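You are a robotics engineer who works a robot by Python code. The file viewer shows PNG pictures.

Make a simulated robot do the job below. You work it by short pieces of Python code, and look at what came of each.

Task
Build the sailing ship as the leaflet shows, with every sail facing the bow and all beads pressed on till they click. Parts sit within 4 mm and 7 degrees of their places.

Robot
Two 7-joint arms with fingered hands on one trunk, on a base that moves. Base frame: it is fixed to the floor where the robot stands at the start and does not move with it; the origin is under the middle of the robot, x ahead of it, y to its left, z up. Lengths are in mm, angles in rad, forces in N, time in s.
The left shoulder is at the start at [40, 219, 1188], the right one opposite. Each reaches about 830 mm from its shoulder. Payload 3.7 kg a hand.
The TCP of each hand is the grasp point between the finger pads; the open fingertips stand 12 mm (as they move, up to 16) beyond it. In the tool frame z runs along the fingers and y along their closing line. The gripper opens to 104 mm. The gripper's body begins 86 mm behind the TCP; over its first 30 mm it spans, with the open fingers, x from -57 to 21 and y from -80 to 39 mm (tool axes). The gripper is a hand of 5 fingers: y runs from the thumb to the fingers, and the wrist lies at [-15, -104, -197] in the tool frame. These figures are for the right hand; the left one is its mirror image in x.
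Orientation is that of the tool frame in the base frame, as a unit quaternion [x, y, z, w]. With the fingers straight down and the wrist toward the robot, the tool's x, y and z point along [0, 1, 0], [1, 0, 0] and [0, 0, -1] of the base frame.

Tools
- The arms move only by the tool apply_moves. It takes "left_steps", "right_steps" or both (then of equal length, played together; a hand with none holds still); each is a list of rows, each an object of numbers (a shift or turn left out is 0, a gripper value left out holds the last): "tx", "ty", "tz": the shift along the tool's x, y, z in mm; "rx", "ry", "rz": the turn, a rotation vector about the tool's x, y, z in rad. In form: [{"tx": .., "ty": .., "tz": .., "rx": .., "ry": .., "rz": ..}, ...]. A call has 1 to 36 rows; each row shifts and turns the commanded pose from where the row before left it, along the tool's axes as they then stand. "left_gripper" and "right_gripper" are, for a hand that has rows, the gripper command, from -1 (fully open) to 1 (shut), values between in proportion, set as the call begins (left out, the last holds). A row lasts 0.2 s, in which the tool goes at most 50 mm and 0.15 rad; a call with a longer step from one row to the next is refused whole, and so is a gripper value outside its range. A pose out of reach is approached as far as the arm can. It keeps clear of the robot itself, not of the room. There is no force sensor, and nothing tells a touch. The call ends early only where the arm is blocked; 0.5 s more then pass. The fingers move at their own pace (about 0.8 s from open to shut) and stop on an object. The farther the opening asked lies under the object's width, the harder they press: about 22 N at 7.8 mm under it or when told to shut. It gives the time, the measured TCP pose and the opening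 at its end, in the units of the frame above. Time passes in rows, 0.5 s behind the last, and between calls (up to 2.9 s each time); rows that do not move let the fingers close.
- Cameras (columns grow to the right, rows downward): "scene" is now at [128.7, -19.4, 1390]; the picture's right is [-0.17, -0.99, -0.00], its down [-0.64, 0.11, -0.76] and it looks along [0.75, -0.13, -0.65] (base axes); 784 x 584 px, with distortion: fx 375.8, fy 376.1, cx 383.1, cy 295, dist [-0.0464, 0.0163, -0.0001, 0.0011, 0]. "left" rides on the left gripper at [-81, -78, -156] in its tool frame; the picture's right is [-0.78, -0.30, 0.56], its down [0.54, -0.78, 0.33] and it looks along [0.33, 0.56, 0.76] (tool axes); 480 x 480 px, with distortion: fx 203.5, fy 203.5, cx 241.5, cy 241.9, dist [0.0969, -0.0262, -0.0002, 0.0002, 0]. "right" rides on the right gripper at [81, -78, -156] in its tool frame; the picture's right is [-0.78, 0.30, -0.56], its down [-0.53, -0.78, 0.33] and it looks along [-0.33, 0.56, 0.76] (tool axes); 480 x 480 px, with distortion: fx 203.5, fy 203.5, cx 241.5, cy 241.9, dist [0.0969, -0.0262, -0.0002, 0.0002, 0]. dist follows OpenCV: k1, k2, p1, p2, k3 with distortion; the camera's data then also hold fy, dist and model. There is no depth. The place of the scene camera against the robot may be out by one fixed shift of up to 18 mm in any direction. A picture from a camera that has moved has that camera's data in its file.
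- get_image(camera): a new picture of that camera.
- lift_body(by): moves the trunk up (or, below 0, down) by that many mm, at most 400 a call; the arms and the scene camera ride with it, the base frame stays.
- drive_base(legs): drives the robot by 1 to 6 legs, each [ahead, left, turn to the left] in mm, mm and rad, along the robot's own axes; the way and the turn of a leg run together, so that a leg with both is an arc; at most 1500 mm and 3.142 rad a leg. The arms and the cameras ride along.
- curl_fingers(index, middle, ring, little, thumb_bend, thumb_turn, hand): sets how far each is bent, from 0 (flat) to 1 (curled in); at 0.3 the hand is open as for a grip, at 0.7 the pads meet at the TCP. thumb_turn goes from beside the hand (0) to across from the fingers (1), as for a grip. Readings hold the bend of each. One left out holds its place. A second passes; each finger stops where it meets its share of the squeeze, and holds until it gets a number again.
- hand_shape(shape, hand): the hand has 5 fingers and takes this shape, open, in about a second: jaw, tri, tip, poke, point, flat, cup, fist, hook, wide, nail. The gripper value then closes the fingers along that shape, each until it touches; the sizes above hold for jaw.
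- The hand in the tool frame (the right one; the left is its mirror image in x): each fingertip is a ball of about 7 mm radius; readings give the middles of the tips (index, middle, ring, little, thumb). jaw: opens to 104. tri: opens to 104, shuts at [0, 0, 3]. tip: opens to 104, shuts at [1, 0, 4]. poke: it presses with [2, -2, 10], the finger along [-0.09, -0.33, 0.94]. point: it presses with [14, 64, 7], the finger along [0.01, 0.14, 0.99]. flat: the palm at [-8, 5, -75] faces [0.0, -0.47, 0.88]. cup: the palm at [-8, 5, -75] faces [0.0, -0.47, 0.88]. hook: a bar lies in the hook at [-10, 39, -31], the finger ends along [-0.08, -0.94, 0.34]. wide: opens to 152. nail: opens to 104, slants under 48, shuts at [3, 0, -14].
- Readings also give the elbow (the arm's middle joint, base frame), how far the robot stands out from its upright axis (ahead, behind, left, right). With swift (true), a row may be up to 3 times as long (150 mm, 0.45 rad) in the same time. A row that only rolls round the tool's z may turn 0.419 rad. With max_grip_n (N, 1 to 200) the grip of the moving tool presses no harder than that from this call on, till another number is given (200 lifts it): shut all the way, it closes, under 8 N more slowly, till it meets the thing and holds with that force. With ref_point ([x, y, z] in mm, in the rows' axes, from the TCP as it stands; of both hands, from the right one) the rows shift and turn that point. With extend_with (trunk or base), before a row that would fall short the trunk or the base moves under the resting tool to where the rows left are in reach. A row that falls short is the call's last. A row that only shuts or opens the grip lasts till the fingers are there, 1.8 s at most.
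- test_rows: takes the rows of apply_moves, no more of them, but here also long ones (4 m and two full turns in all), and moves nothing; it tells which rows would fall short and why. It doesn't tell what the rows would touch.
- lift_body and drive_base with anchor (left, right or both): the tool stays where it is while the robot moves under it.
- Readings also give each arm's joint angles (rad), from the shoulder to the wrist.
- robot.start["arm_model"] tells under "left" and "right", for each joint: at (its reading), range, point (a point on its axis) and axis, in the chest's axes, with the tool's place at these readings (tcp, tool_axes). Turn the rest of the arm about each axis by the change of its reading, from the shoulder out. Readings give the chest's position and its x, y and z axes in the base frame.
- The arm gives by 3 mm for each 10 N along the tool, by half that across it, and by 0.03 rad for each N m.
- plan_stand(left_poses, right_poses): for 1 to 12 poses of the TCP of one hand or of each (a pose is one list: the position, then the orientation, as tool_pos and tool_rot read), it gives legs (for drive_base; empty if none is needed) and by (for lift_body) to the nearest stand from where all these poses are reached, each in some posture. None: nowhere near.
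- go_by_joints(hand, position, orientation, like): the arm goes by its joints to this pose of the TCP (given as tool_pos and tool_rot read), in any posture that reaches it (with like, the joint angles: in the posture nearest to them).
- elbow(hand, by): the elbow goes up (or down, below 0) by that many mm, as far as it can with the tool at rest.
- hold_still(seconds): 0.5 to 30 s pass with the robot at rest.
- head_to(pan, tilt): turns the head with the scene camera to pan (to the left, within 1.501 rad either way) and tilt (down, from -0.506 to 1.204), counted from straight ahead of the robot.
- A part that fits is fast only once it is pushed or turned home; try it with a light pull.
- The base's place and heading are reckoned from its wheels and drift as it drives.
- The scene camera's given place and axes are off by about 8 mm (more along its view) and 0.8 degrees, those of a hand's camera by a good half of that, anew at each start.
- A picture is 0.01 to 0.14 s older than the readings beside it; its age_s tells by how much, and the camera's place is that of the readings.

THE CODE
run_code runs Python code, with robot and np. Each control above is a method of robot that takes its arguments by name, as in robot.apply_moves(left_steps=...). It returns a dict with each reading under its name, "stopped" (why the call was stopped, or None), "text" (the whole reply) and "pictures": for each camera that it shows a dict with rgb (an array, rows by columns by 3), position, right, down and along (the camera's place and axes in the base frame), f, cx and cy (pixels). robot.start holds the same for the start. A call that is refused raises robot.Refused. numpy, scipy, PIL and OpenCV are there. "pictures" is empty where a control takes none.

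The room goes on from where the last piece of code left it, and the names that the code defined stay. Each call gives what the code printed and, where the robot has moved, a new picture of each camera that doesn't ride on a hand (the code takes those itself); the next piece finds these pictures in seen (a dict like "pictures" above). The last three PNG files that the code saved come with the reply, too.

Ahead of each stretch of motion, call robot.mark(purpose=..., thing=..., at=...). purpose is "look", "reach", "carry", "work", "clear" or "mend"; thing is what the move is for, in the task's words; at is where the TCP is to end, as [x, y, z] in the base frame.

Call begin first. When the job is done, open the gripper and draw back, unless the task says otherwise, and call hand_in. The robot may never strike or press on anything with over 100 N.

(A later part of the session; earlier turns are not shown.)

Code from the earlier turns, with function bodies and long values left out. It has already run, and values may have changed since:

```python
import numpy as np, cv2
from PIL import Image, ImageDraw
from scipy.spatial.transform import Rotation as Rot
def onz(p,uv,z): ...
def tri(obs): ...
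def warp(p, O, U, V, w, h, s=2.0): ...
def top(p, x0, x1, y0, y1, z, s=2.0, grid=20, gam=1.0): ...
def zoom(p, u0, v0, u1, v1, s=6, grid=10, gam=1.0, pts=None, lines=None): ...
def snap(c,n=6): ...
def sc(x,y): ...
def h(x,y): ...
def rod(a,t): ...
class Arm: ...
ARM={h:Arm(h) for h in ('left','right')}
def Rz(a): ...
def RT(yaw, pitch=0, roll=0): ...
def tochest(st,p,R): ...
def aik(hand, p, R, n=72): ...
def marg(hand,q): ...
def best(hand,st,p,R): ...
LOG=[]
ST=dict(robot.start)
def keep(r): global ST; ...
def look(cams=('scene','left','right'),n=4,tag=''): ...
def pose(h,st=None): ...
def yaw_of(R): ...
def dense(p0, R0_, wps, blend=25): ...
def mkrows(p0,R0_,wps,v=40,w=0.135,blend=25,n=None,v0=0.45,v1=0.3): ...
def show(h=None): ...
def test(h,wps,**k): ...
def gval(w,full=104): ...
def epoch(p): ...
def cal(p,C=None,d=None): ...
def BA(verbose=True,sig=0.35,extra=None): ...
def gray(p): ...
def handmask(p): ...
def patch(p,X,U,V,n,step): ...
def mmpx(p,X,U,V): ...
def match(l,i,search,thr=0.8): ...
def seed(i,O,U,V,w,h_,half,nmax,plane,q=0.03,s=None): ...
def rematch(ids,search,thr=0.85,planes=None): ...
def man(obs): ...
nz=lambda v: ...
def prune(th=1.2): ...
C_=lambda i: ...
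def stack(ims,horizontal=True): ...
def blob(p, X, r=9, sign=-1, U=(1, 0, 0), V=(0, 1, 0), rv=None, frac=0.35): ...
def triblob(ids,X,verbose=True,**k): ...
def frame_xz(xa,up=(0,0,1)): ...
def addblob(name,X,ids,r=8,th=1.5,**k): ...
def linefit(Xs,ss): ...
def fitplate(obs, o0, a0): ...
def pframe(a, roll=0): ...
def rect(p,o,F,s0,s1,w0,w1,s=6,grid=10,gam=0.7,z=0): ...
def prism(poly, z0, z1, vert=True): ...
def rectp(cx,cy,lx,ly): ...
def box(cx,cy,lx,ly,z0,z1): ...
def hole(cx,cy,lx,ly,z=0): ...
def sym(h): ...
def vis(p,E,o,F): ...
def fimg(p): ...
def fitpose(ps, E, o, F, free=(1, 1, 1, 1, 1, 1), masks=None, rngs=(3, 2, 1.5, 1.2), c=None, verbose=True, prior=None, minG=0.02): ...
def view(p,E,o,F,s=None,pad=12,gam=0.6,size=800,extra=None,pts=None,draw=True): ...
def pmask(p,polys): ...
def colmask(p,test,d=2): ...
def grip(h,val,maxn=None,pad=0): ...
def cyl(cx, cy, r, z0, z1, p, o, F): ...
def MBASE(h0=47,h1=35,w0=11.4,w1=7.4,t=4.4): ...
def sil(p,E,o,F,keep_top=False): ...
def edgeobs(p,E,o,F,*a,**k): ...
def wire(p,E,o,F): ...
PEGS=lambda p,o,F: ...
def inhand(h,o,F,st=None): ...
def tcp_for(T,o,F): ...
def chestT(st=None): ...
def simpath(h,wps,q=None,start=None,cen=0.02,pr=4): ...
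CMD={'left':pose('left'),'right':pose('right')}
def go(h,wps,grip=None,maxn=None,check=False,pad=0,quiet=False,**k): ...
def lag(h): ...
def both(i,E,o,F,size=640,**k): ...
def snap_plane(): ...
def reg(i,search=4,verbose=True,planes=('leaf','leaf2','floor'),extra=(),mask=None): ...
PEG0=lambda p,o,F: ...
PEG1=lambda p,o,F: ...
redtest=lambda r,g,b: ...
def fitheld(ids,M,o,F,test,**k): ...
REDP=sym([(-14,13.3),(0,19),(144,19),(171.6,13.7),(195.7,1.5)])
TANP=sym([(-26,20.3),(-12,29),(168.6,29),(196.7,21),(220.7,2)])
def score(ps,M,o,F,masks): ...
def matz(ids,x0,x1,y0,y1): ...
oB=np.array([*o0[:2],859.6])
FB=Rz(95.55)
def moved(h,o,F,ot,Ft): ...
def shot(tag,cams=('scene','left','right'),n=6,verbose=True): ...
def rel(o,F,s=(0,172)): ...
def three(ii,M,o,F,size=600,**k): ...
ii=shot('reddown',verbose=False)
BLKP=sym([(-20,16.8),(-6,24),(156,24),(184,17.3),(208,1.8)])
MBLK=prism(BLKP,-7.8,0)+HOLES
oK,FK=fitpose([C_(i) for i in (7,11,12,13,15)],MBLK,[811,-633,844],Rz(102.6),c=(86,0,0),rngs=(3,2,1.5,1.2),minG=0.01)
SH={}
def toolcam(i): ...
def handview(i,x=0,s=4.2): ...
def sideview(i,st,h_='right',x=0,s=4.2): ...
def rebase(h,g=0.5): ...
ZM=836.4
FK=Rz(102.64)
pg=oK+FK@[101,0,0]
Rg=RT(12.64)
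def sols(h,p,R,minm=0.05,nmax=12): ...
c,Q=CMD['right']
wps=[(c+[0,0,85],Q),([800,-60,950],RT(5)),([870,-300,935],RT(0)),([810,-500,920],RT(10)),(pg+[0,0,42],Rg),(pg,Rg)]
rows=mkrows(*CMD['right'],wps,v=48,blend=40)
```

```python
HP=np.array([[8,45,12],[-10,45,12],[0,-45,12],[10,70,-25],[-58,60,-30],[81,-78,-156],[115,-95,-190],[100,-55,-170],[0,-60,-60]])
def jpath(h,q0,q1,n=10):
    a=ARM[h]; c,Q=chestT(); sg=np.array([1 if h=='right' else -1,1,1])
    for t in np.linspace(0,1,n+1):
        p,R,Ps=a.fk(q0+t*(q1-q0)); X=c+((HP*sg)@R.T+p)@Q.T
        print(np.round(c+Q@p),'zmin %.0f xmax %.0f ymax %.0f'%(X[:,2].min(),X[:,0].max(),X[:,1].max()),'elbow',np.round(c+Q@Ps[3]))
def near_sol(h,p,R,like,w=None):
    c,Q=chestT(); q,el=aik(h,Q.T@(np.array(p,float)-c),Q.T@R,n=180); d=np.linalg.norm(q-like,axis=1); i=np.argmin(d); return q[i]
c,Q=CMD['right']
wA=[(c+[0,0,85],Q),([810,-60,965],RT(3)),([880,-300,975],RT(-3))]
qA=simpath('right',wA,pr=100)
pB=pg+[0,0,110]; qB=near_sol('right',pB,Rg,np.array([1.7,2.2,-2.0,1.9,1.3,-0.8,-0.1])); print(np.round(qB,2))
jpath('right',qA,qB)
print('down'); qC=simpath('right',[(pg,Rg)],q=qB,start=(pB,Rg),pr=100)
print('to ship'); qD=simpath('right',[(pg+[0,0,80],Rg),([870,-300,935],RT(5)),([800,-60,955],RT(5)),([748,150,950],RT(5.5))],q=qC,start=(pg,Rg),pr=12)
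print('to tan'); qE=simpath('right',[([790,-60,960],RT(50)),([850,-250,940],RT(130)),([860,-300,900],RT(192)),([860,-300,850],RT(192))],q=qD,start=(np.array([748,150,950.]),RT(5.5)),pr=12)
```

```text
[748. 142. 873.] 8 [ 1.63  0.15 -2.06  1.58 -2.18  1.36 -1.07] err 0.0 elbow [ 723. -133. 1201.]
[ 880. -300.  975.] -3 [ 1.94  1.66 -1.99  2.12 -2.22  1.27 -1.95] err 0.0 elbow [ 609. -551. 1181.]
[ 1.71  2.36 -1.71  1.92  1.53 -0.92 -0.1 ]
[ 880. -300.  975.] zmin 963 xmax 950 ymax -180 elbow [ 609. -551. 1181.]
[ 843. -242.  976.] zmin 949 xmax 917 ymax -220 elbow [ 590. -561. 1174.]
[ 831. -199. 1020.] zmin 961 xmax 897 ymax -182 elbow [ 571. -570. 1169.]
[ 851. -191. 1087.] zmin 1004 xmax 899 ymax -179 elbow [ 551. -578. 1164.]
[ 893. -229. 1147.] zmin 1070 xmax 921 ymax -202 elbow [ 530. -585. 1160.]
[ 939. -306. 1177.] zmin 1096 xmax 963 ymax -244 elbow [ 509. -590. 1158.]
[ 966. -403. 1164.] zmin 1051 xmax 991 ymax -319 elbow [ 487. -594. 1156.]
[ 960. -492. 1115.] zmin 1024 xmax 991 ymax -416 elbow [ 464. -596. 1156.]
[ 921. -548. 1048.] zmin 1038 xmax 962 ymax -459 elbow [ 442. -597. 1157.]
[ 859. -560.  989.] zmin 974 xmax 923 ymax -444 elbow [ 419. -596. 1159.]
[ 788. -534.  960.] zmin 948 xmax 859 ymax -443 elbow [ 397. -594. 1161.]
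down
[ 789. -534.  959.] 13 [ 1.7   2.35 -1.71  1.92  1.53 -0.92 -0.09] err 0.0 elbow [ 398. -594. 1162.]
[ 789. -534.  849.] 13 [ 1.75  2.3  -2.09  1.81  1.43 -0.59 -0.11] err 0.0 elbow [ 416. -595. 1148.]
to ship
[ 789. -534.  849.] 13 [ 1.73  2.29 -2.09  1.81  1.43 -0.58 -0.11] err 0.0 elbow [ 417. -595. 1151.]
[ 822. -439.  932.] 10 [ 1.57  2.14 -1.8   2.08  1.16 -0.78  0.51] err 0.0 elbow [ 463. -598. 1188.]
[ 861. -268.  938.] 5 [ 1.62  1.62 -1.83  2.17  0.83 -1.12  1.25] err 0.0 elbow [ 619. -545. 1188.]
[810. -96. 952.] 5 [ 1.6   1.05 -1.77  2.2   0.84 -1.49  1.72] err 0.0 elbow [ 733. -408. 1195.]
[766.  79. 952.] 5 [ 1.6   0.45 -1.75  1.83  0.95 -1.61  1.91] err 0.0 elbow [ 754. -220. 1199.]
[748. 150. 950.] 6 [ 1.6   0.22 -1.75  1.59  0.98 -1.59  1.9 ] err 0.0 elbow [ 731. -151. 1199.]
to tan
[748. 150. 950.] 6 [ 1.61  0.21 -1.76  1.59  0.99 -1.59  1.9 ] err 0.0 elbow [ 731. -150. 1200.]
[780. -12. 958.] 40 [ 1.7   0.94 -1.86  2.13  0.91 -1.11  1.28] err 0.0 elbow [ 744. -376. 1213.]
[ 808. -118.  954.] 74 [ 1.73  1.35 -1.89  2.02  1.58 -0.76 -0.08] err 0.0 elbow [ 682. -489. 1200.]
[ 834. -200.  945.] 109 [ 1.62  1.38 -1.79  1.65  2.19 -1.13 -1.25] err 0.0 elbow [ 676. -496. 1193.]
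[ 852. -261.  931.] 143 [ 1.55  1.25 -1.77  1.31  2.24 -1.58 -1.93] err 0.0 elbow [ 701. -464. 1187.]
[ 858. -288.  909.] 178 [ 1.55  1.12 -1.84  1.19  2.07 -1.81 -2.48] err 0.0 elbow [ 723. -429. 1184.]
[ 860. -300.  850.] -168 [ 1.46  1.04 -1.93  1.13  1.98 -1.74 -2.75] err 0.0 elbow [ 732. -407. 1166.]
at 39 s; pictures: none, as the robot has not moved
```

```python
c,Q=CMD['right']
wA=[(c+[0,0,85],Q),([810,-60,960],RT(3)),([880,-280,950],RT(0)),([850,-410,950],RT(0))]
qA=simpath('right',wA,pr=100)
pB=pg+[0,0,75]; qB=near_sol('right',pB,Rg,np.array([1.6,2.2,-1.9,1.9,1.4,-0.7,-0.1])); print(np.round(qB,2))
jpath('right',qA,qB,8)
go('right',wA,grip=gval(60),v=48,blend=40,check=True,v1=0.6)
qA=np.array(ST['right_joint angles'])
def goj(h,p,R,like):
    r=keep(robot.go_by_joints(hand=h,position=[float(x) for x in p],orientation=[float(x) for x in Rot.from_matrix(R).as_quat()],like=[float(x) for x in like]))
    CMD[h]=(np.array(p,float),np.array(R)); print(r['stopped']); lag(h); return r
jpath('right',qA,qB,8)
```

```text
[748. 142. 873.] 8 [ 1.63  0.15 -2.06  1.58 -2.18  1.36 -1.07] err 0.0 elbow [ 723. -133. 1201.]
[ 850. -410.  950.] 0 [ 1.82  2.03 -1.89  2.1  -2.15  1.06 -2.35] err 0.0 elbow [ 504. -591. 1156.]
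[ 850. -410.  950.] 0 [ 1.81  2.03 -1.88  2.1  -2.15  1.06 -2.35] err 0.0 elbow [ 504. -591. 1157.]
[ 1.64  2.34 -1.82  1.9   1.53 -0.76 -0.1 ]
[ 850. -410.  950.] zmin 938 xmax 920 ymax -295 elbow [ 504. -591. 1157.]
[ 833. -330.  972.] zmin 946 xmax 905 ymax -314 elbow [ 491. -593. 1157.]
[ 847. -293. 1038.] zmin 967 xmax 906 ymax -271 elbow [ 478. -595. 1158.]
[ 887. -319. 1106.] zmin 1021 xmax 922 ymax -304 elbow [ 466. -596. 1160.]
[ 927. -398. 1134.] zmin 1061 xmax 956 ymax -336 elbow [ 453. -597. 1161.]
[ 941. -493. 1107.] zmin 1016 xmax 968 ymax -405 elbow [ 440. -598. 1164.]
[ 915. -561. 1038.] zmin 998 xmax 952 ymax -489 elbow [ 427. -598. 1167.]
[ 857. -574.  964.] zmin 952 xmax 919 ymax -462 elbow [ 414. -597. 1170.]
[ 788. -534.  925.] zmin 913 xmax 860 ymax -443 elbow [ 402. -596. 1174.]
right t 42.1 at [ 848.3 -412.8  952.1] yaw 0.3 meas-cmd [-1.7 -2.8  2.1] deg [0.   0.   0.32] w 58.4 q [ 1.93  2.05 -1.92  2.12 -2.15  1.13 -2.4 ]
[ 845. -412.  955.] zmin 943 xmax 915 ymax -298 elbow [ 498. -593. 1137.]
[ 827. -328.  976.] zmin 951 xmax 899 ymax -314 elbow [ 486. -595. 1139.]
[ 838. -289. 1043.] zmin 971 xmax 900 ymax -269 elbow [ 474. -597. 1141.]
[ 877. -314. 1113.] zmin 1026 xmax 914 ymax -297 elbow [ 461. -598. 1144.]
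[ 920. -393. 1141.] zmin 1068 xmax 950 ymax -332 elbow [ 449. -599. 1148.]
[ 938. -490. 1111.] zmin 1014 xmax 966 ymax -402 elbow [ 436. -600. 1152.]
[ 916. -559. 1039.] zmin 994 xmax 952 ymax -487 elbow [ 424. -600. 1158.]
[ 858. -575.  963.] zmin 950 xmax 919 ymax -464 elbow [ 412. -600. 1164.]
[ 787. -537.  922.] zmin 910 xmax 858 ymax -446 elbow [ 400. -599. 1171.]
at 42 s; pictures: scene
```

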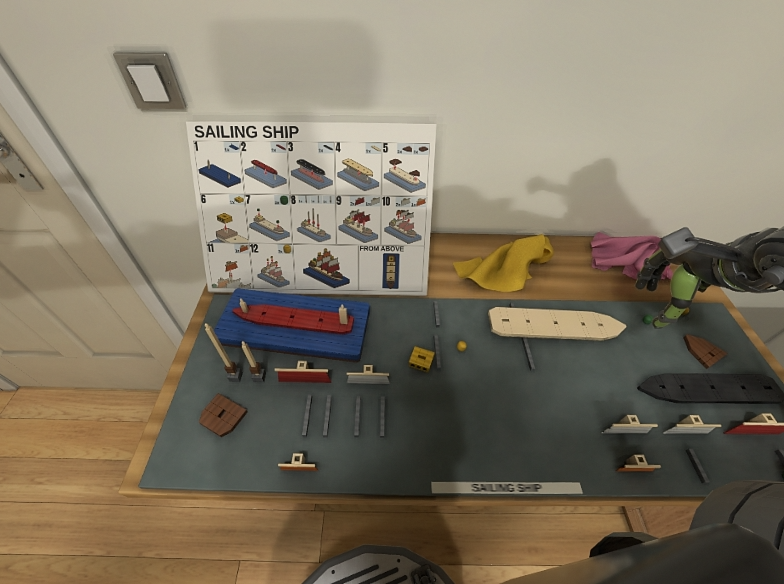

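```python
iiA=shot('wayblack',cams=('scene','right'))
goj('right',pB,Rg,qB)
ii=shot('preblack',cams=('scene','right')); print(ST['right_fingertips'])
stack([zoom(C_(iiA['right']),0,0,480,480,s=1.9,grid=0,gam=0.6),zoom(C_(ii['right']),0,0,480,480,s=1.9,grid=0,gam=0.6,lines=wire(C_(ii['right']),MBLK,oK,FK))]).save('a.png')
```

```text
reg 39 scene n 182 med 0.08 [-0.2  0.7  0.4 -0.5  0.3  0.3]
reg 40 too few 0
None
right t 47.4 at [ 788.6 -536.2  924.2] yaw 12.9 meas-cmd [-0.2 -2.2 -0.2] deg [0.07 0.09 0.27] w 58.6 q [ 1.58  2.33 -1.8   1.91  1.55 -0.72 -0.09]
reg 41 scene n 179 med 0.07 [-0.   0.6  0.3 -0.4  0.4  0.6]
reg 42 too few 0
[[8.8, 37.2, 4.4], [-9.9, 36.5, 4.1], [-25.0, -7.1, -56.2], [-37.3, -7.3, -61.6], [-0.1, -37.7, 3.3]]
at 47 s; pictures: scene, a.png
```

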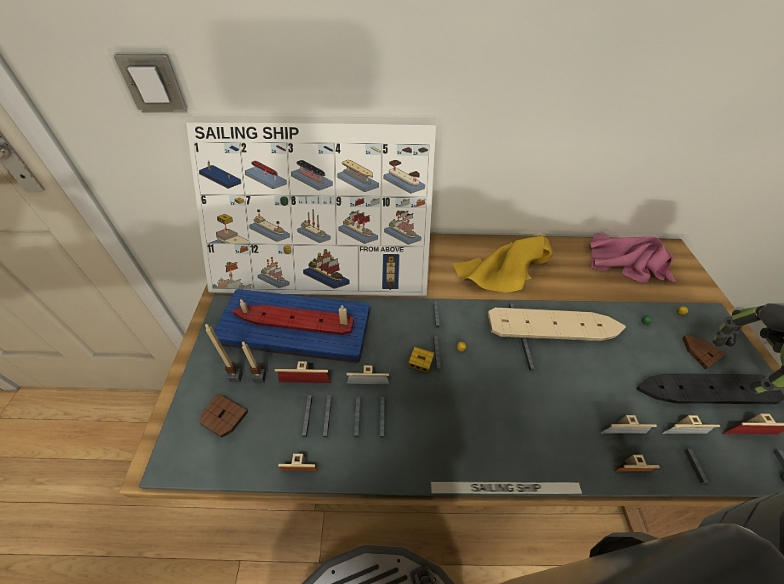

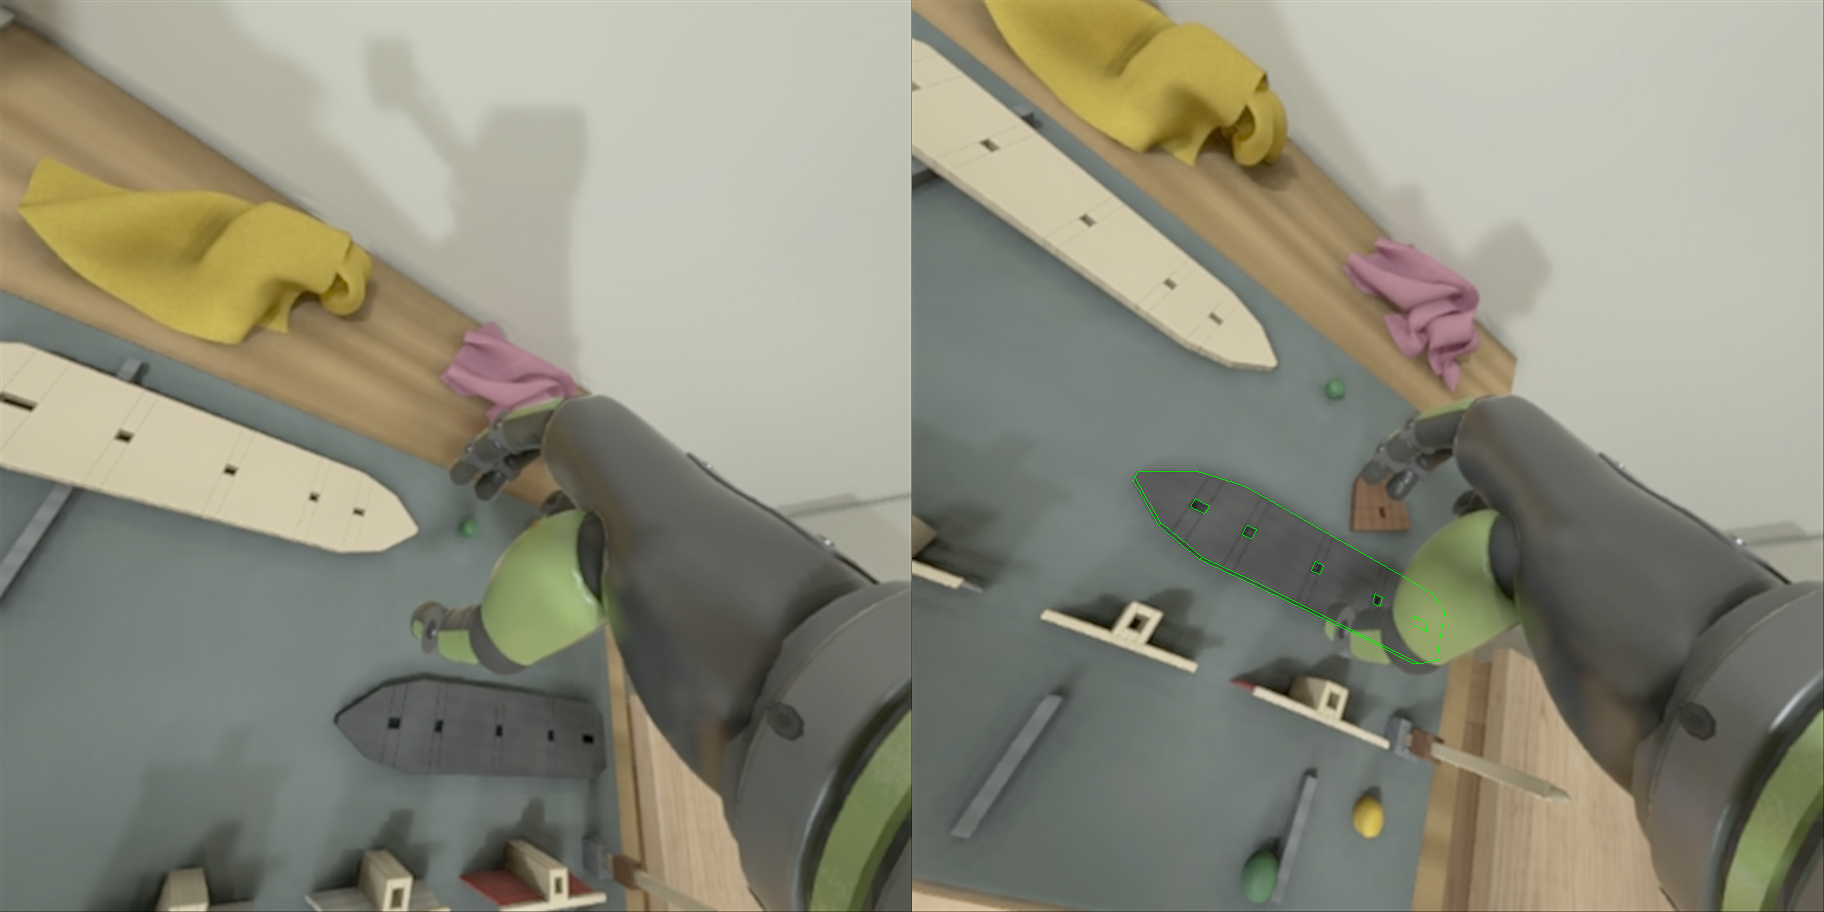

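```python
oK2,FK2=fitpose([C_(ii['right'])],MBLK,oK,FK,free=(1,1,0,0,0,1),c=(86,0,0),minG=0.01)
rebase('right',0.7)
pg=oK2+FK2@[101,0,0]; pg[2]=ZM+13.2; Rg=RT(Rot.from_matrix(FK2).as_euler('ZYX',degrees=True)[0]-90)
go('right',[(pg,Rg)],grip=gval(56),v=25,v1=0.2,pad=1); print(ST['right_fingertips'])
grip('right',gval(38),20,pad=3); lag('right')
ii=shot('gripblack',cams=('scene','right'),verbose=False)
darkm=lambda i: pmask(C_(i),[[(250,345),(252,300),(270,275),(300,262),(400,262),(400,400)],[(215,345),(215,305),(256,305),(256,345)]])
o,F=fitpose([C_(ii['right'])],MBLK,oK2,FK2,masks=[darkm(ii['right'])],c=(86,0,0),minG=0.01,rngs=(4,3,2,1.5,1.2),prior=(5,5,1,2,2,5))
p,R=pose('right'); tips=np.array(ST['right_fingertips'])@R.T+p; print(np.round((tips-o)@F,1)[[0,1,4]])
view(C_(ii['right']),MBLK,o,F,size=1000,gam=0.5,pts=tips).save('a.png')
```

```text
fit n [306] med 0.18 sd [0.08 0.14 0.11] | o [ 810.95 -631.28  844.92] ypr [102.68   0.     0.  ]
right t 49.8 at [ 789.1 -531.8  850.7] yaw 12.3 meas-cmd [0.3 0.9 1.1] deg [ 0.23  0.11 -0.33] w 55.4 q [ 1.64  2.27 -2.06  1.84  1.43 -0.52 -0.04]
[[9.1, 34.5, 4.4], [-8.9, 35.2, 4.0], [-25.5, -7.4, -55.6], [-35.6, -8.3, -61.2], [0.0, -36.5, 3.0]]
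right [ 790.7 -531.1  854.2] yaw 12.3 z-axis [-0.002  0.001 -1.   ] w 38.7 q [ 1.64  2.27 -2.04  1.84  1.44 -0.53 -0.04] elbow [421.7, -601.0, 1170.0]
t 51.7 stopped None chest [289.3, -122.5, 1189.3]
[[8.9, 25.9, 3.8], [-9.1, 27.3, 3.1], [-25.1, -5.3, -63.8], [-36.9, -6.5, -69.0], [-0.8, -25.5, 2.2]]
right t 51.7 at [ 790.7 -531.1  854.2] yaw 12.3 meas-cmd [1.9 1.6 4.6] deg [ 0.07  0.09 -0.33] w 38.7 q [ 1.64  2.27 -2.04  1.84  1.44 -0.53 -0.04]
fit n [264] med 0.08 sd [0.31 0.13 0.69 1.16 0.8  0.51] | o [ 809.85 -632.61  845.45] ypr [103.01  -0.43  -4.84]
[[111.9 -30.4   1.5]
 [ 93.8 -31.7   2.2]
 [102.8  20.8   7.6]]
at 52 s; pictures: scene, a.png
```

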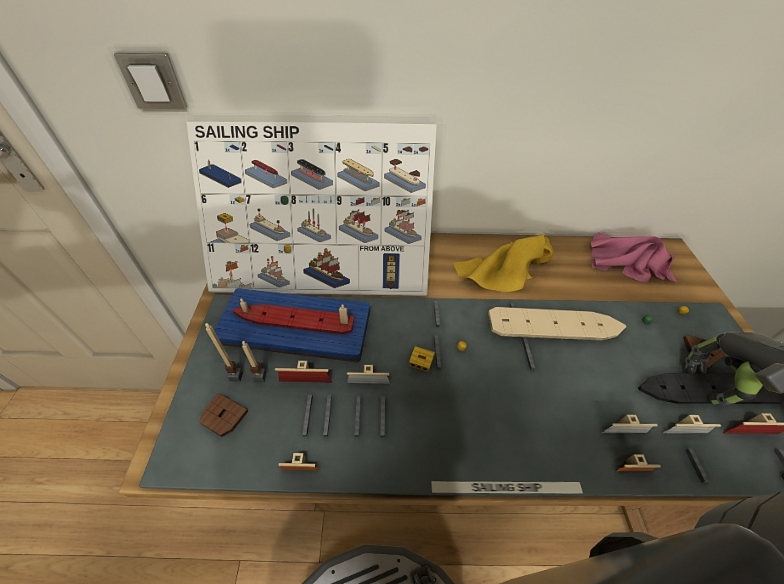

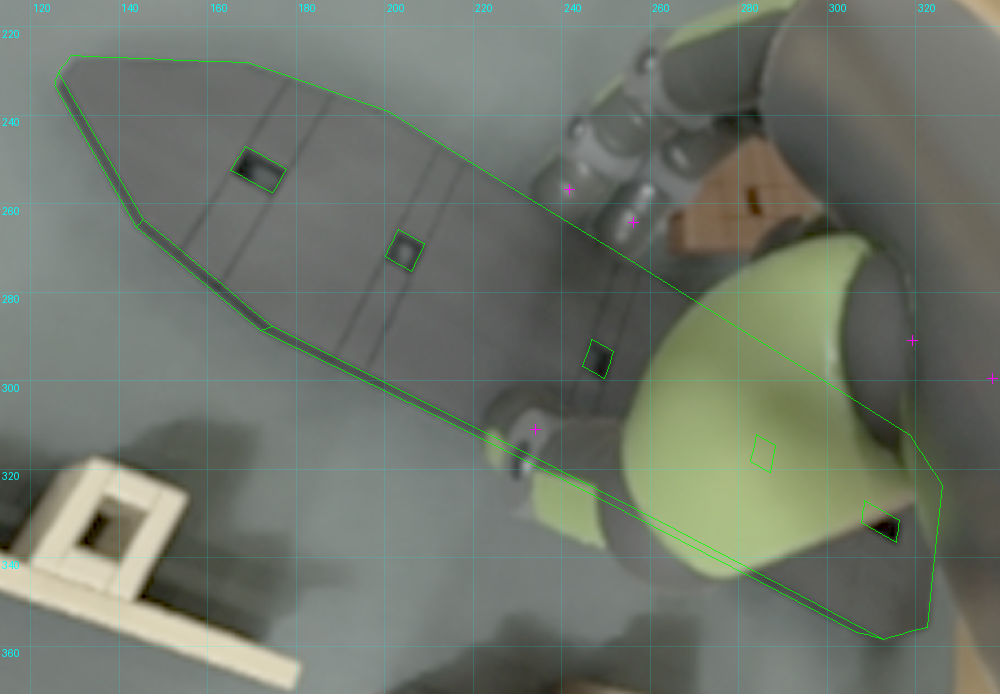

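```python
robot.mark(purpose='mend',thing='black hull plate',at=[pg[0],pg[1],846])
grip('right',gval(57),pad=1); lag('right')
ii=shot('reblack',cams=('right',),verbose=False)
oK2,FK2=fitpose([C_(ii['right'])],MBLK,oK2,FK2,masks=[darkm(ii['right'])],free=(1,1,0,0,0,1),c=(86,0,0),minG=0.01,rngs=(4,3,2,1.5,1.2))
p,R=pose('right'); d=oK2+FK2@[101,0,0]-p; pg=CMD['right'][0]+d; pg[2]=845.3; Rg=RT(Rot.from_matrix(FK2).as_euler('ZYX',degrees=True)[0]-90+0.3,1.5); print(d,pg)
go('right',[(pg,Rg)],n=2,pad=2); print(ST['right_fingertips'])
p,R=pose('right'); print(np.round(np.array(ST['right_fingertips'])@R.T+p,1)[[0,1,4]])
```

```text
right [ 788.6 -531.5  850.2] yaw 12.3 z-axis [-0.002  0.001 -1.   ] w 57.9 q [ 1.64  2.27 -2.06  1.84  1.43 -0.52 -0.04] elbow [424.3, -598.7, 1165.6]
t 52.9 stopped None chest [289.6, -123.0, 1189.3]
[[9.0, 36.2, 3.9], [-8.4, 35.2, 3.9], [-25.1, -6.7, -55.9], [-37.3, -8.1, -61.6], [-0.3, -38.5, 2.9]]
right t 52.9 at [ 788.6 -531.5  850.2] yaw 12.3 meas-cmd [-0.2  1.2  0.6] deg [ 0.07  0.09 -0.33] w 57.9 q [ 1.64  2.27 -2.06  1.84  1.43 -0.52 -0.04]
fit n [266] med 0.08 sd [0.11 0.11 0.15] | o [ 810.31 -632.01  844.92] ypr [102.84   0.     0.  ]
[-0.73046187 -2.03271704 -5.27963881] [ 788.05776054 -534.77403157  845.3       ]
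right t 53.9 at [ 788.5 -531.5  850.6] yaw 12.7 meas-cmd [0.4 3.3 5.3] deg [ 0.1   0.53 -0.47] w 58.7 q [ 1.65  2.28 -2.07  1.84  1.45 -0.5  -0.08]
[[9.0, 36.2, 3.9], [-9.3, 35.4, 3.6], [-25.1, -6.7, -55.9], [-37.3, -8.1, -61.6], [1.2, -36.7, 2.9]]
[[ 821.9 -514.8  847.4]
 [ 825.1 -532.8  847.6]
 [ 752.5 -538.3  847.1]]
at 54 s; pictures: scene
```

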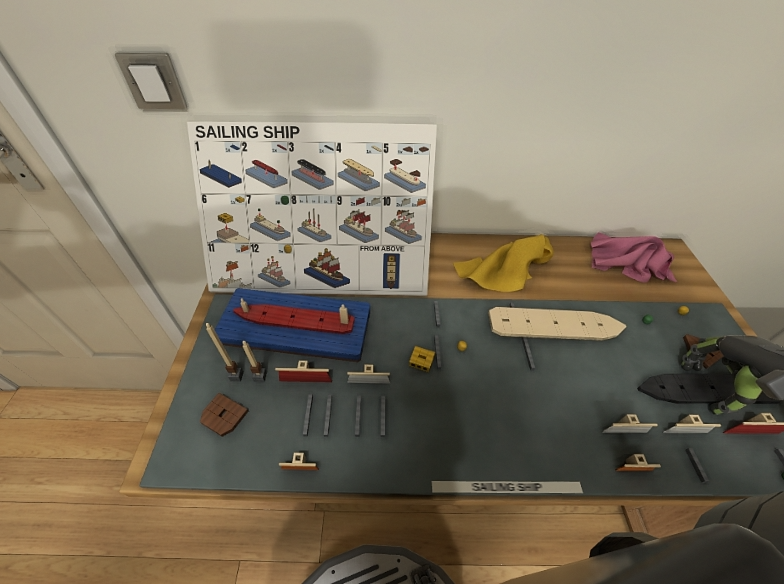

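```python
c,Q=CMD['right']
go('right',[(c+[0,1.5,2.0],Q)],n=1,grip=gval(44),maxn=10,pad=5); print(ST['right_fingertips'])
ii=shot('gripblack2',cams=('scene','right'),verbose=False)
o,F=fitpose([C_(ii['right'])],MBLK,oK2,FK2,masks=[darkm(ii['right'])],c=(86,0,0),minG=0.01,rngs=(4,3,2,1.5,1.2),prior=(5,5,1,2,2,5))
p,R=pose('right'); tips=np.array(ST['right_fingertips'])@R.T+p; print(np.round((tips-o)@F,1)[[0,1,4]])
stack([zoom(C_(ii['right']),200,225,290,340,s=7,gam=0.5,pts=tips,lines=wire(C_(ii['right']),MBLK,o,F)),zoom(C_(ii['scene']),680,340,770,420,s=10,gam=0.5,pts=tips)]).save('a.png')
```

```text
right t 55.6 at [ 787.4 -532.7  849.9] yaw 12.7 meas-cmd [-0.7  0.6  2.6] deg [ 0.1   0.53 -0.47] w 42.5 q [ 1.64  2.28 -2.07  1.84  1.45 -0.5  -0.08]
[[9.1, 24.9, 4.0], [-8.7, 24.5, 4.0], [-24.6, -6.8, -61.3], [-36.3, -7.5, -66.4], [0.2, -33.3, 3.3]]
fit n [115] med 0.23 sd [0.5  0.19 0.73 1.33 1.76 0.8 ] | o [ 816.52 -629.    842.28] ypr [106.54  -2.76   0.86]
[[108.1 -25.   -0.7]
 [ 90.4 -23.4   0. ]
 [103.1  33.6  -1.7]]
at 56 s; pictures: scene, a.png
```

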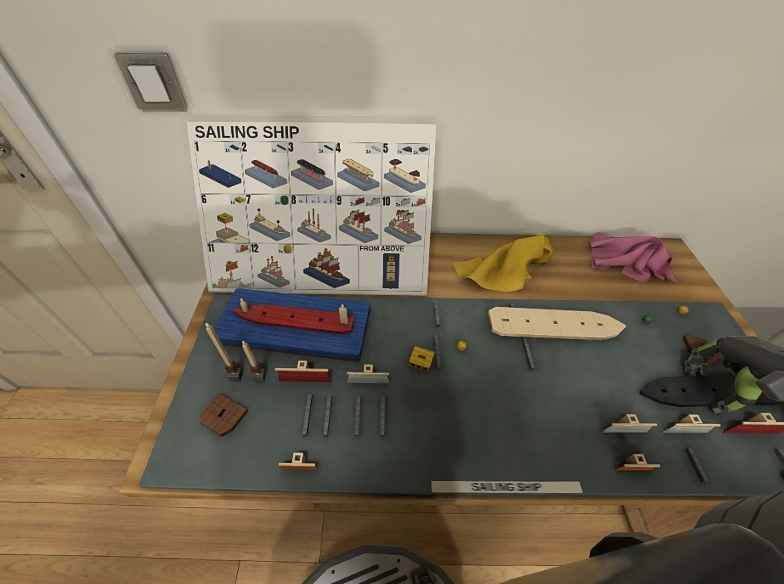

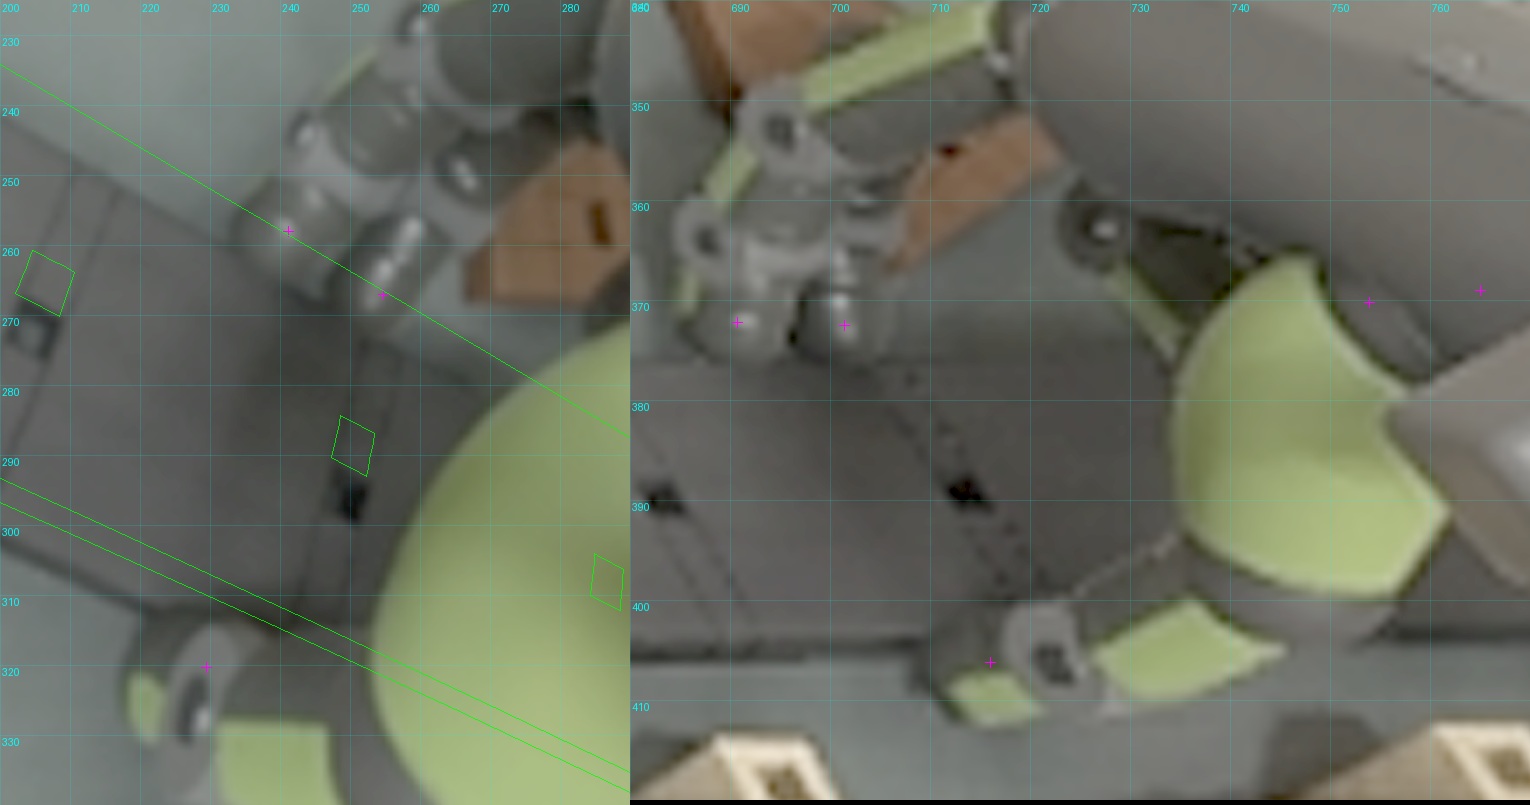

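```python
robot.mark(purpose='carry',thing='black hull plate',at=(oB+FB@[101,0,20]).tolist())
c,Q=CMD['right']
go('right',[(c+[0,0,15],Q)],v=5,pad=1); print(ST['right_fingertips'])
ii=shot('liftblack',cams=('scene','right'),verbose=False)
stack([zoom(C_(ii['right']),110,200,330,370,s=4.5,gam=0.5),zoom(C_(ii['scene']),630,340,784,420,s=6,gam=0.5)]).save('a.png')
```

```text
right t 56.9 at [ 789.1 -531.5  861.6] yaw 12.7 meas-cmd [ 1.   1.8 -0.7] deg [ 0.22  0.14 -0.47] w 43.3 q [ 1.62  2.29 -2.02  1.86  1.47 -0.52 -0.08]
[[8.8, 29.7, 4.0], [-9.1, 29.1, 4.3], [-25.3, -7.3, -56.4], [-36.9, -7.5, -61.6], [-0.5, -29.7, 3.2]]
at 57 s; pictures: scene, a.png
```

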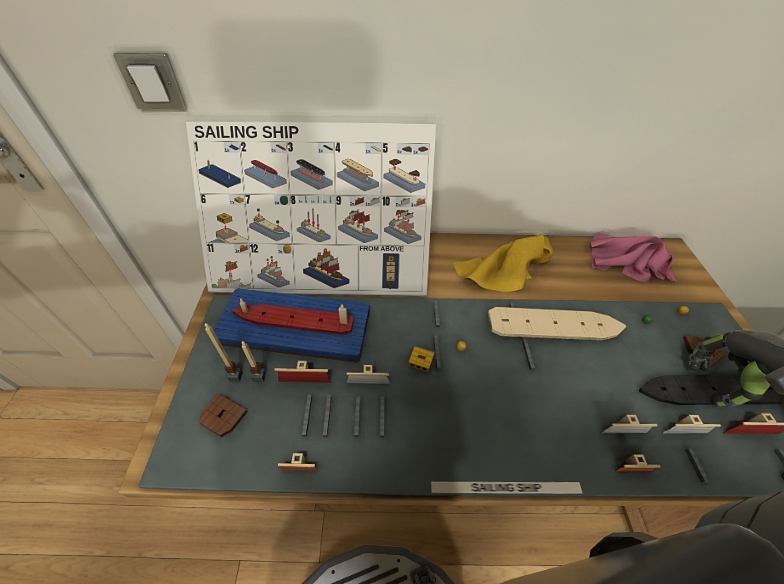

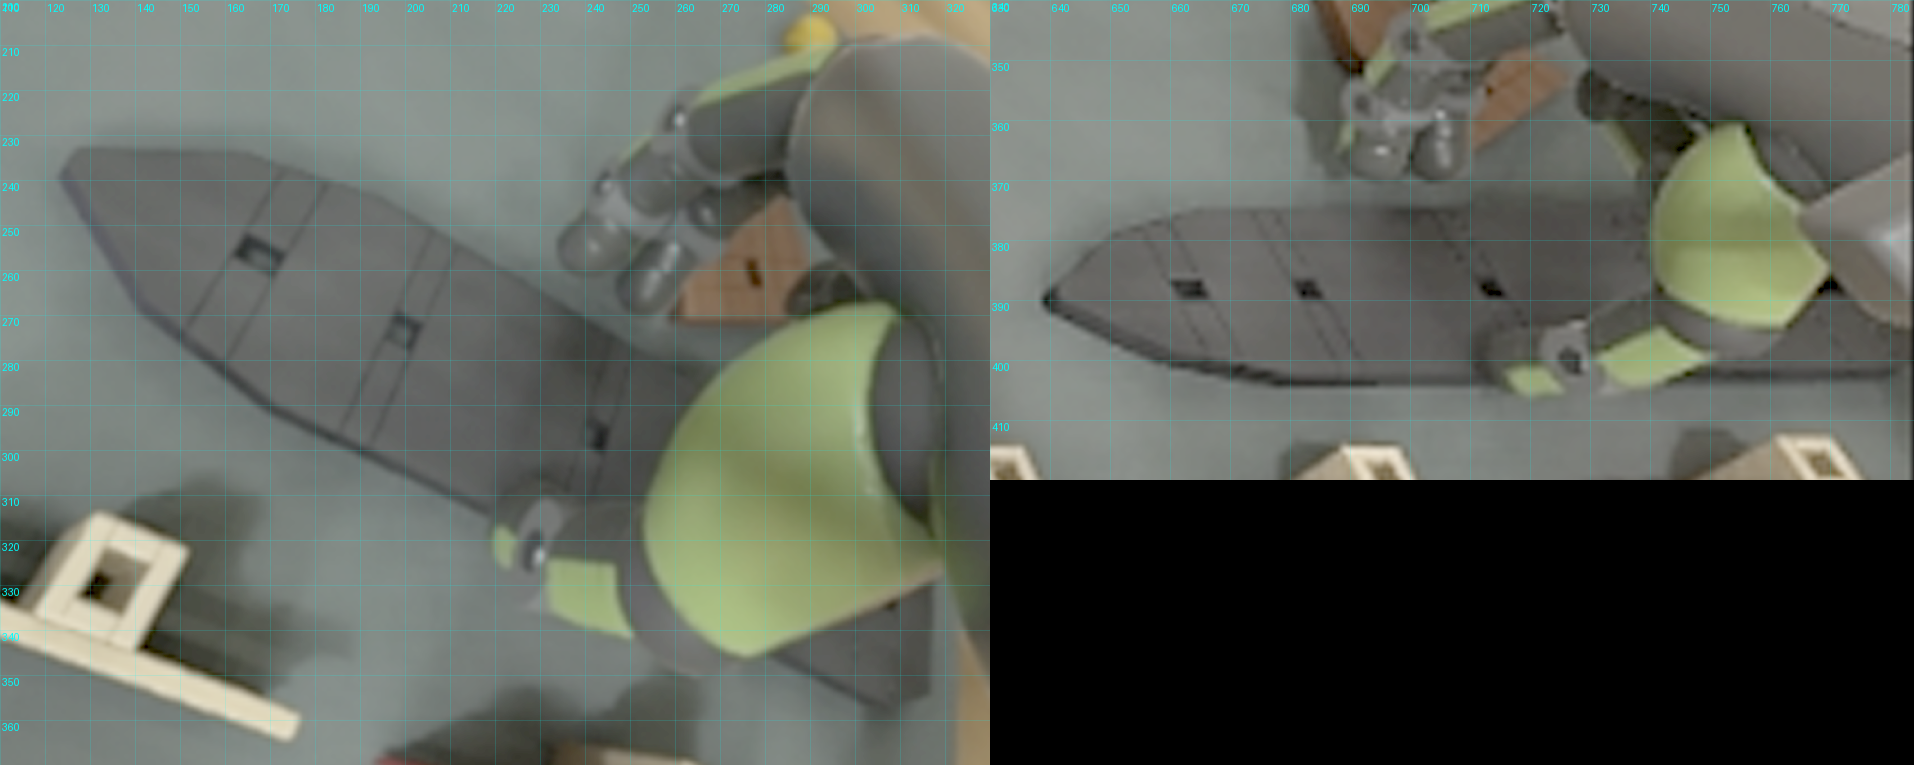

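```python
robot.mark(purpose='mend',thing='black hull plate',at=[792,-545,848])
oK2,FK2=fitpose([C_(ii['right']),C_(ii['scene'])],MBLK,[809,-632,844.9],Rz(103.5),masks=[darkm(ii['right']),pmask(C_(ii['scene']),[[(708,390),(738,380),(738,340),(784,340),(784,410),(708,410)]])],free=(1,1,0,0,0,1),c=(86,0,0),minG=0.01,rngs=(5,4,3,2,1.5,1.2))
def pcom(P):
    P=np.array(P); x,y=P.T; x1,y1=np.roll(x,-1),np.roll(y,-1); c=x*y1-x1*y; return ((x+x1)*c).sum()/(3*c.sum())
print('com',pcom(BLKP),pcom(TANP),pcom(REDP))
c,Q=CMD['right']; pg=oK2+FK2@[84,0,0]
go('right',[([pg[0],pg[1],897],RT(yaw_of(FK2@np.array([[0,0,0],[0,-1,0],[0,0,0.]]))))],v=25)
keep(robot.hand_shape(shape='nail',hand='right')); print(ST['right_width'],ST['right_fingertips'],ST['right_bend'])
grip('right',gval(56),pad=3); print(ST['right_bend'])
ii=shot('nailblack',cams=('scene','right'),verbose=False)
p,R=pose('right'); tips=np.array(ST['right_fingertips'])@R.T+p
stack([zoom(C_(ii['right']),190,195,320,360,s=5,gam=0.5,pts=tips),zoom(C_(ii['scene']),680,290,784,420,s=6,gam=0.5,pts=tips)]).save('a.png')
```

```text
fit n [265, 159] med 0.14 sd [0.1  0.1  0.13] | o [ 810.   -632.64  844.9 ] ypr [103.63   0.     0.  ]
com 86.3361306297263 89.64304806177918 83.25315244551214
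right t 58.1 at [ 789.8 -548.4  898.2] yaw 13.5 meas-cmd [-0.4  2.6  1.2] deg [-0.09  0.07 -0.15] w 43.3 q [ 1.6   2.31 -1.88  1.83  1.59 -0.66 -0.19]
94.6 [[2.2, 55.0, 3.4], [-10.0, -2.5, -44.4], [-25.3, -7.3, -56.4], [-36.9, -7.5, -61.6], [-0.1, -56.6, 2.5]] [0.32, 0.91, 0.95, 0.97, 0.34, 0.98]
right [ 789.9 -548.1  898.1] yaw 13.5 z-axis [-0.001 -0.002 -1.   ] w 55.9 q [ 1.6   2.31 -1.88  1.83  1.59 -0.66 -0.19] elbow [413.1, -599.6, 1179.5]
t 60.8 stopped None chest [291.8, -124.1, 1188.0]
[[0.3, 34.8, -8.6], [-8.5, -4.6, -46.9], [-25.3, -7.3, -56.4], [-36.9, -7.5, -61.6], [0.0, -35.8, -8.2]]
[0.53, 0.93, 0.95, 0.97, 0.38, 1.0]
at 61 s; pictures: scene, a.png
```

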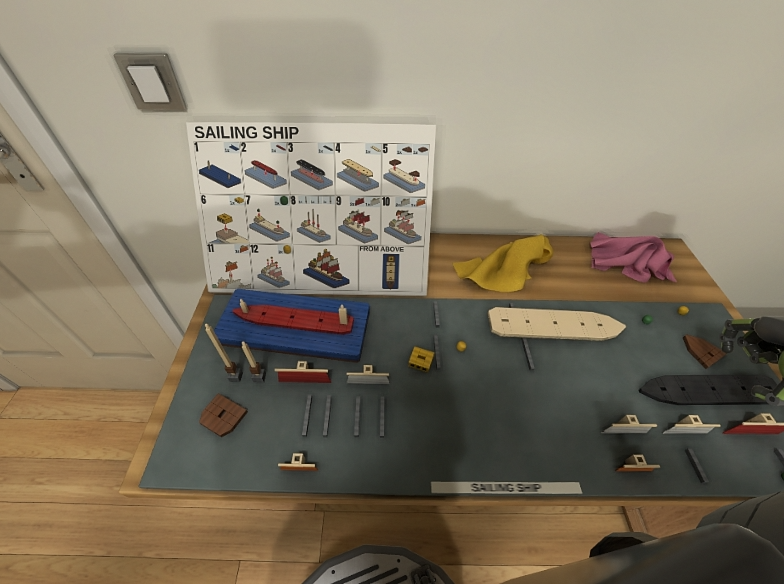

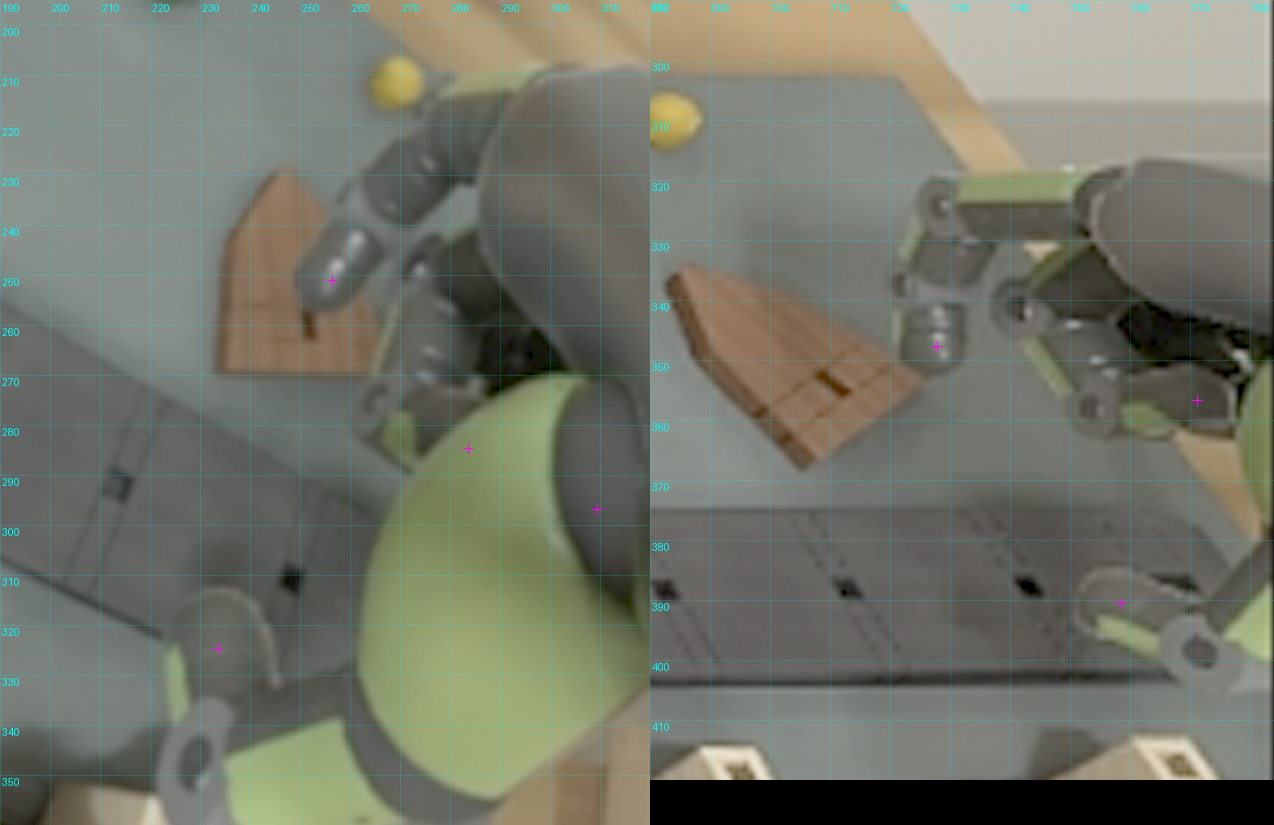

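```python
iS,iR=ii['scene'],ii['right']; tp,tR=pose('right')
def tt(us,ur):
    X,e=tri([(C_(iS),us),(C_(iR),ur)]); print(np.round(tR.T@(X-tp),1),e)
tt((771.5,398.3),(228.7,347.3)); tt((757,390.5),(233.5,322.5)); tt((727.3,347.3),(254.7,251.5))
stack([handview(iR,0,s=5),handview(iR,9,s=5)]).save('a.png')
for nm,X in SH.items():
    if nm in('red2','white3'): print(nm,np.round(RT(13.6).T@(X-[789.7,-549,838]),1))
```

```text
[  6.3 -53.7 -22.3] [array([-0.4, -0.3]), array([0.1, 0.8])]
[ -0.7 -34.   -5.6] [array([-0.2, -0.2]), array([-0. ,  0.4])]
[ 1.8 34.4 -8.8] [array([-0. ,  0.7]), array([ 0.7, -0.8])]
white3 [ 81.2 -60.2 -30.3]
red2 [-18.9 -61.9 -38.2]
at 61 s; pictures: a.png
```

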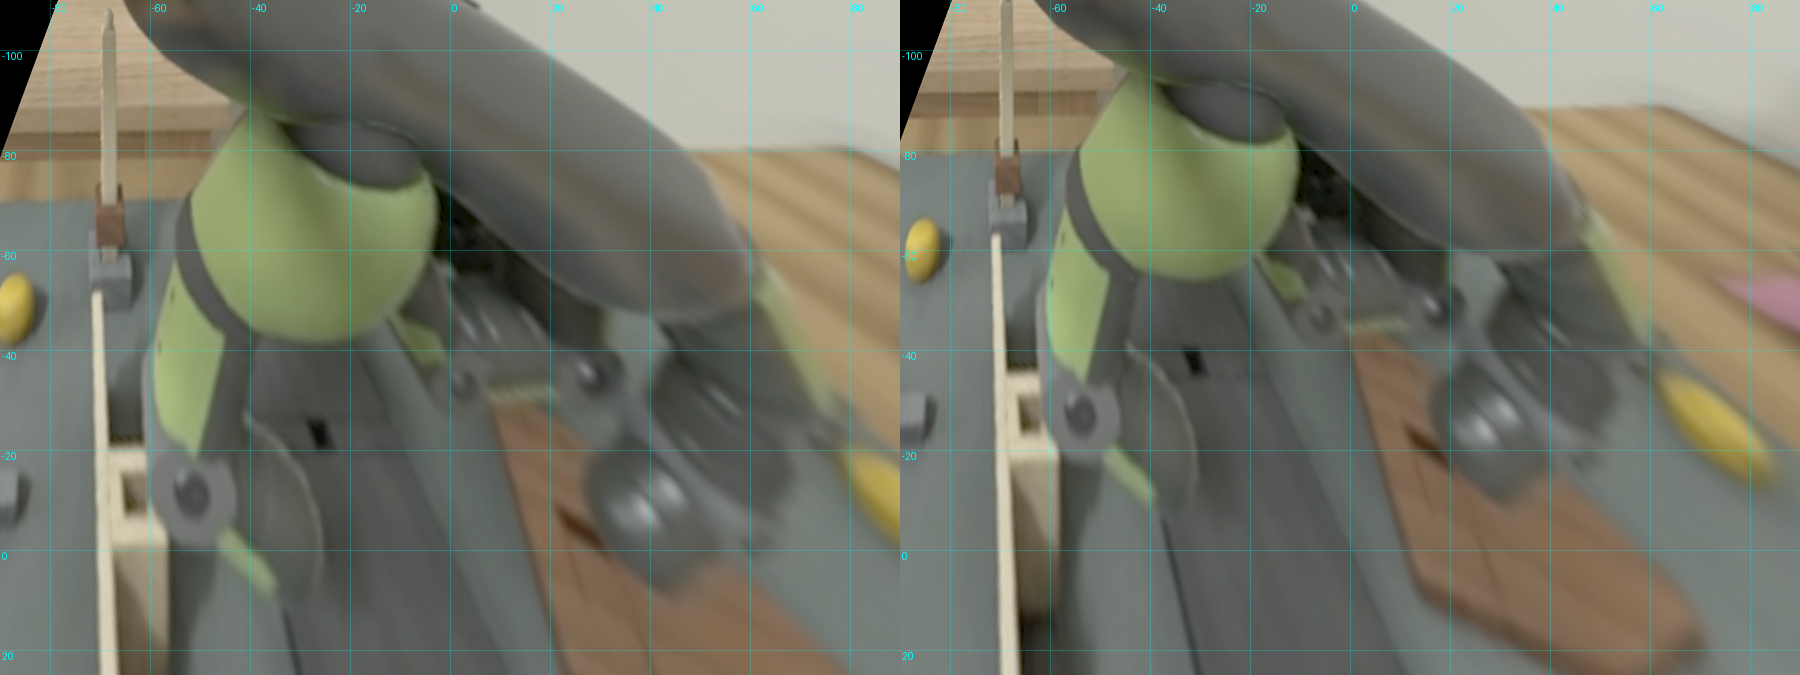

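```python
oK3,FK3=fitpose([C_(iR)],MBLK,oK2,FK2,masks=[pmask(C_(iR),[[(262,360),(262,300),(290,270),(400,262),(400,400)],[(218,360),(218,310),(256,310),(256,360)]])],free=(1,1,0,0,0,1),c=(86,0,0),minG=0.01)
rebase('right',0.8); yw=Rot.from_matrix(FK3).as_euler('ZYX',degrees=True)[0]-90
pg=oK3+FK3@[89,-0.3,0]; Rg=RT(yw)
go('right',[([pg[0],pg[1],862],Rg)],v=20,pad=1)
rebase('right',0.7)
go('right',[([pg[0],pg[1],835],Rg)],v=10,v1=0.3,pad=1); print(ST['right_fingertips'])
ii=shot('naildown',cams=('scene','right'),verbose=False)
p,R=pose('right'); tips=np.array(ST['right_fingertips'])@R.T+p; print(np.round((tips-oK3)@FK3,1)[[0,4]])
stack([zoom(C_(ii['right']),190,215,320,380,s=5,gam=0.5,pts=tips),zoom(C_(ii['scene']),680,340,784,440,s=8,gam=0.5,pts=tips)]).save('a.png')
```

```text
fit n [317] med 0.08 sd [0.06 0.13 0.09] | o [ 811.84 -633.62  844.9 ] ypr [103.71   0.     0.  ]
right t 62.0 at [ 792.2 -547.1  861.4] yaw 13.5 meas-cmd [ 1.2 -0.  -0.6] deg [-0.09  0.07 -0.23] w 55.9 q [ 1.63  2.27 -2.01  1.79  1.56 -0.56 -0.19]
right t 63.3 at [ 790.1 -548.   837.4] yaw 13.9 meas-cmd [-0.9 -0.9  2.4] deg [ 0.02 -0.16  0.18] w 55.4 q [ 1.7   2.26 -2.11  1.75  1.54 -0.51 -0.22]
[[0.3, 34.8, -8.6], [-8.5, -4.6, -46.9], [-25.3, -7.3, -56.4], [-36.9, -7.5, -61.6], [-1.3, -36.0, -8.8]]
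[[ 88.7 -33.9   1.2]
 [ 86.9  36.8   1.2]]
at 63 s; pictures: scene, a.png
```

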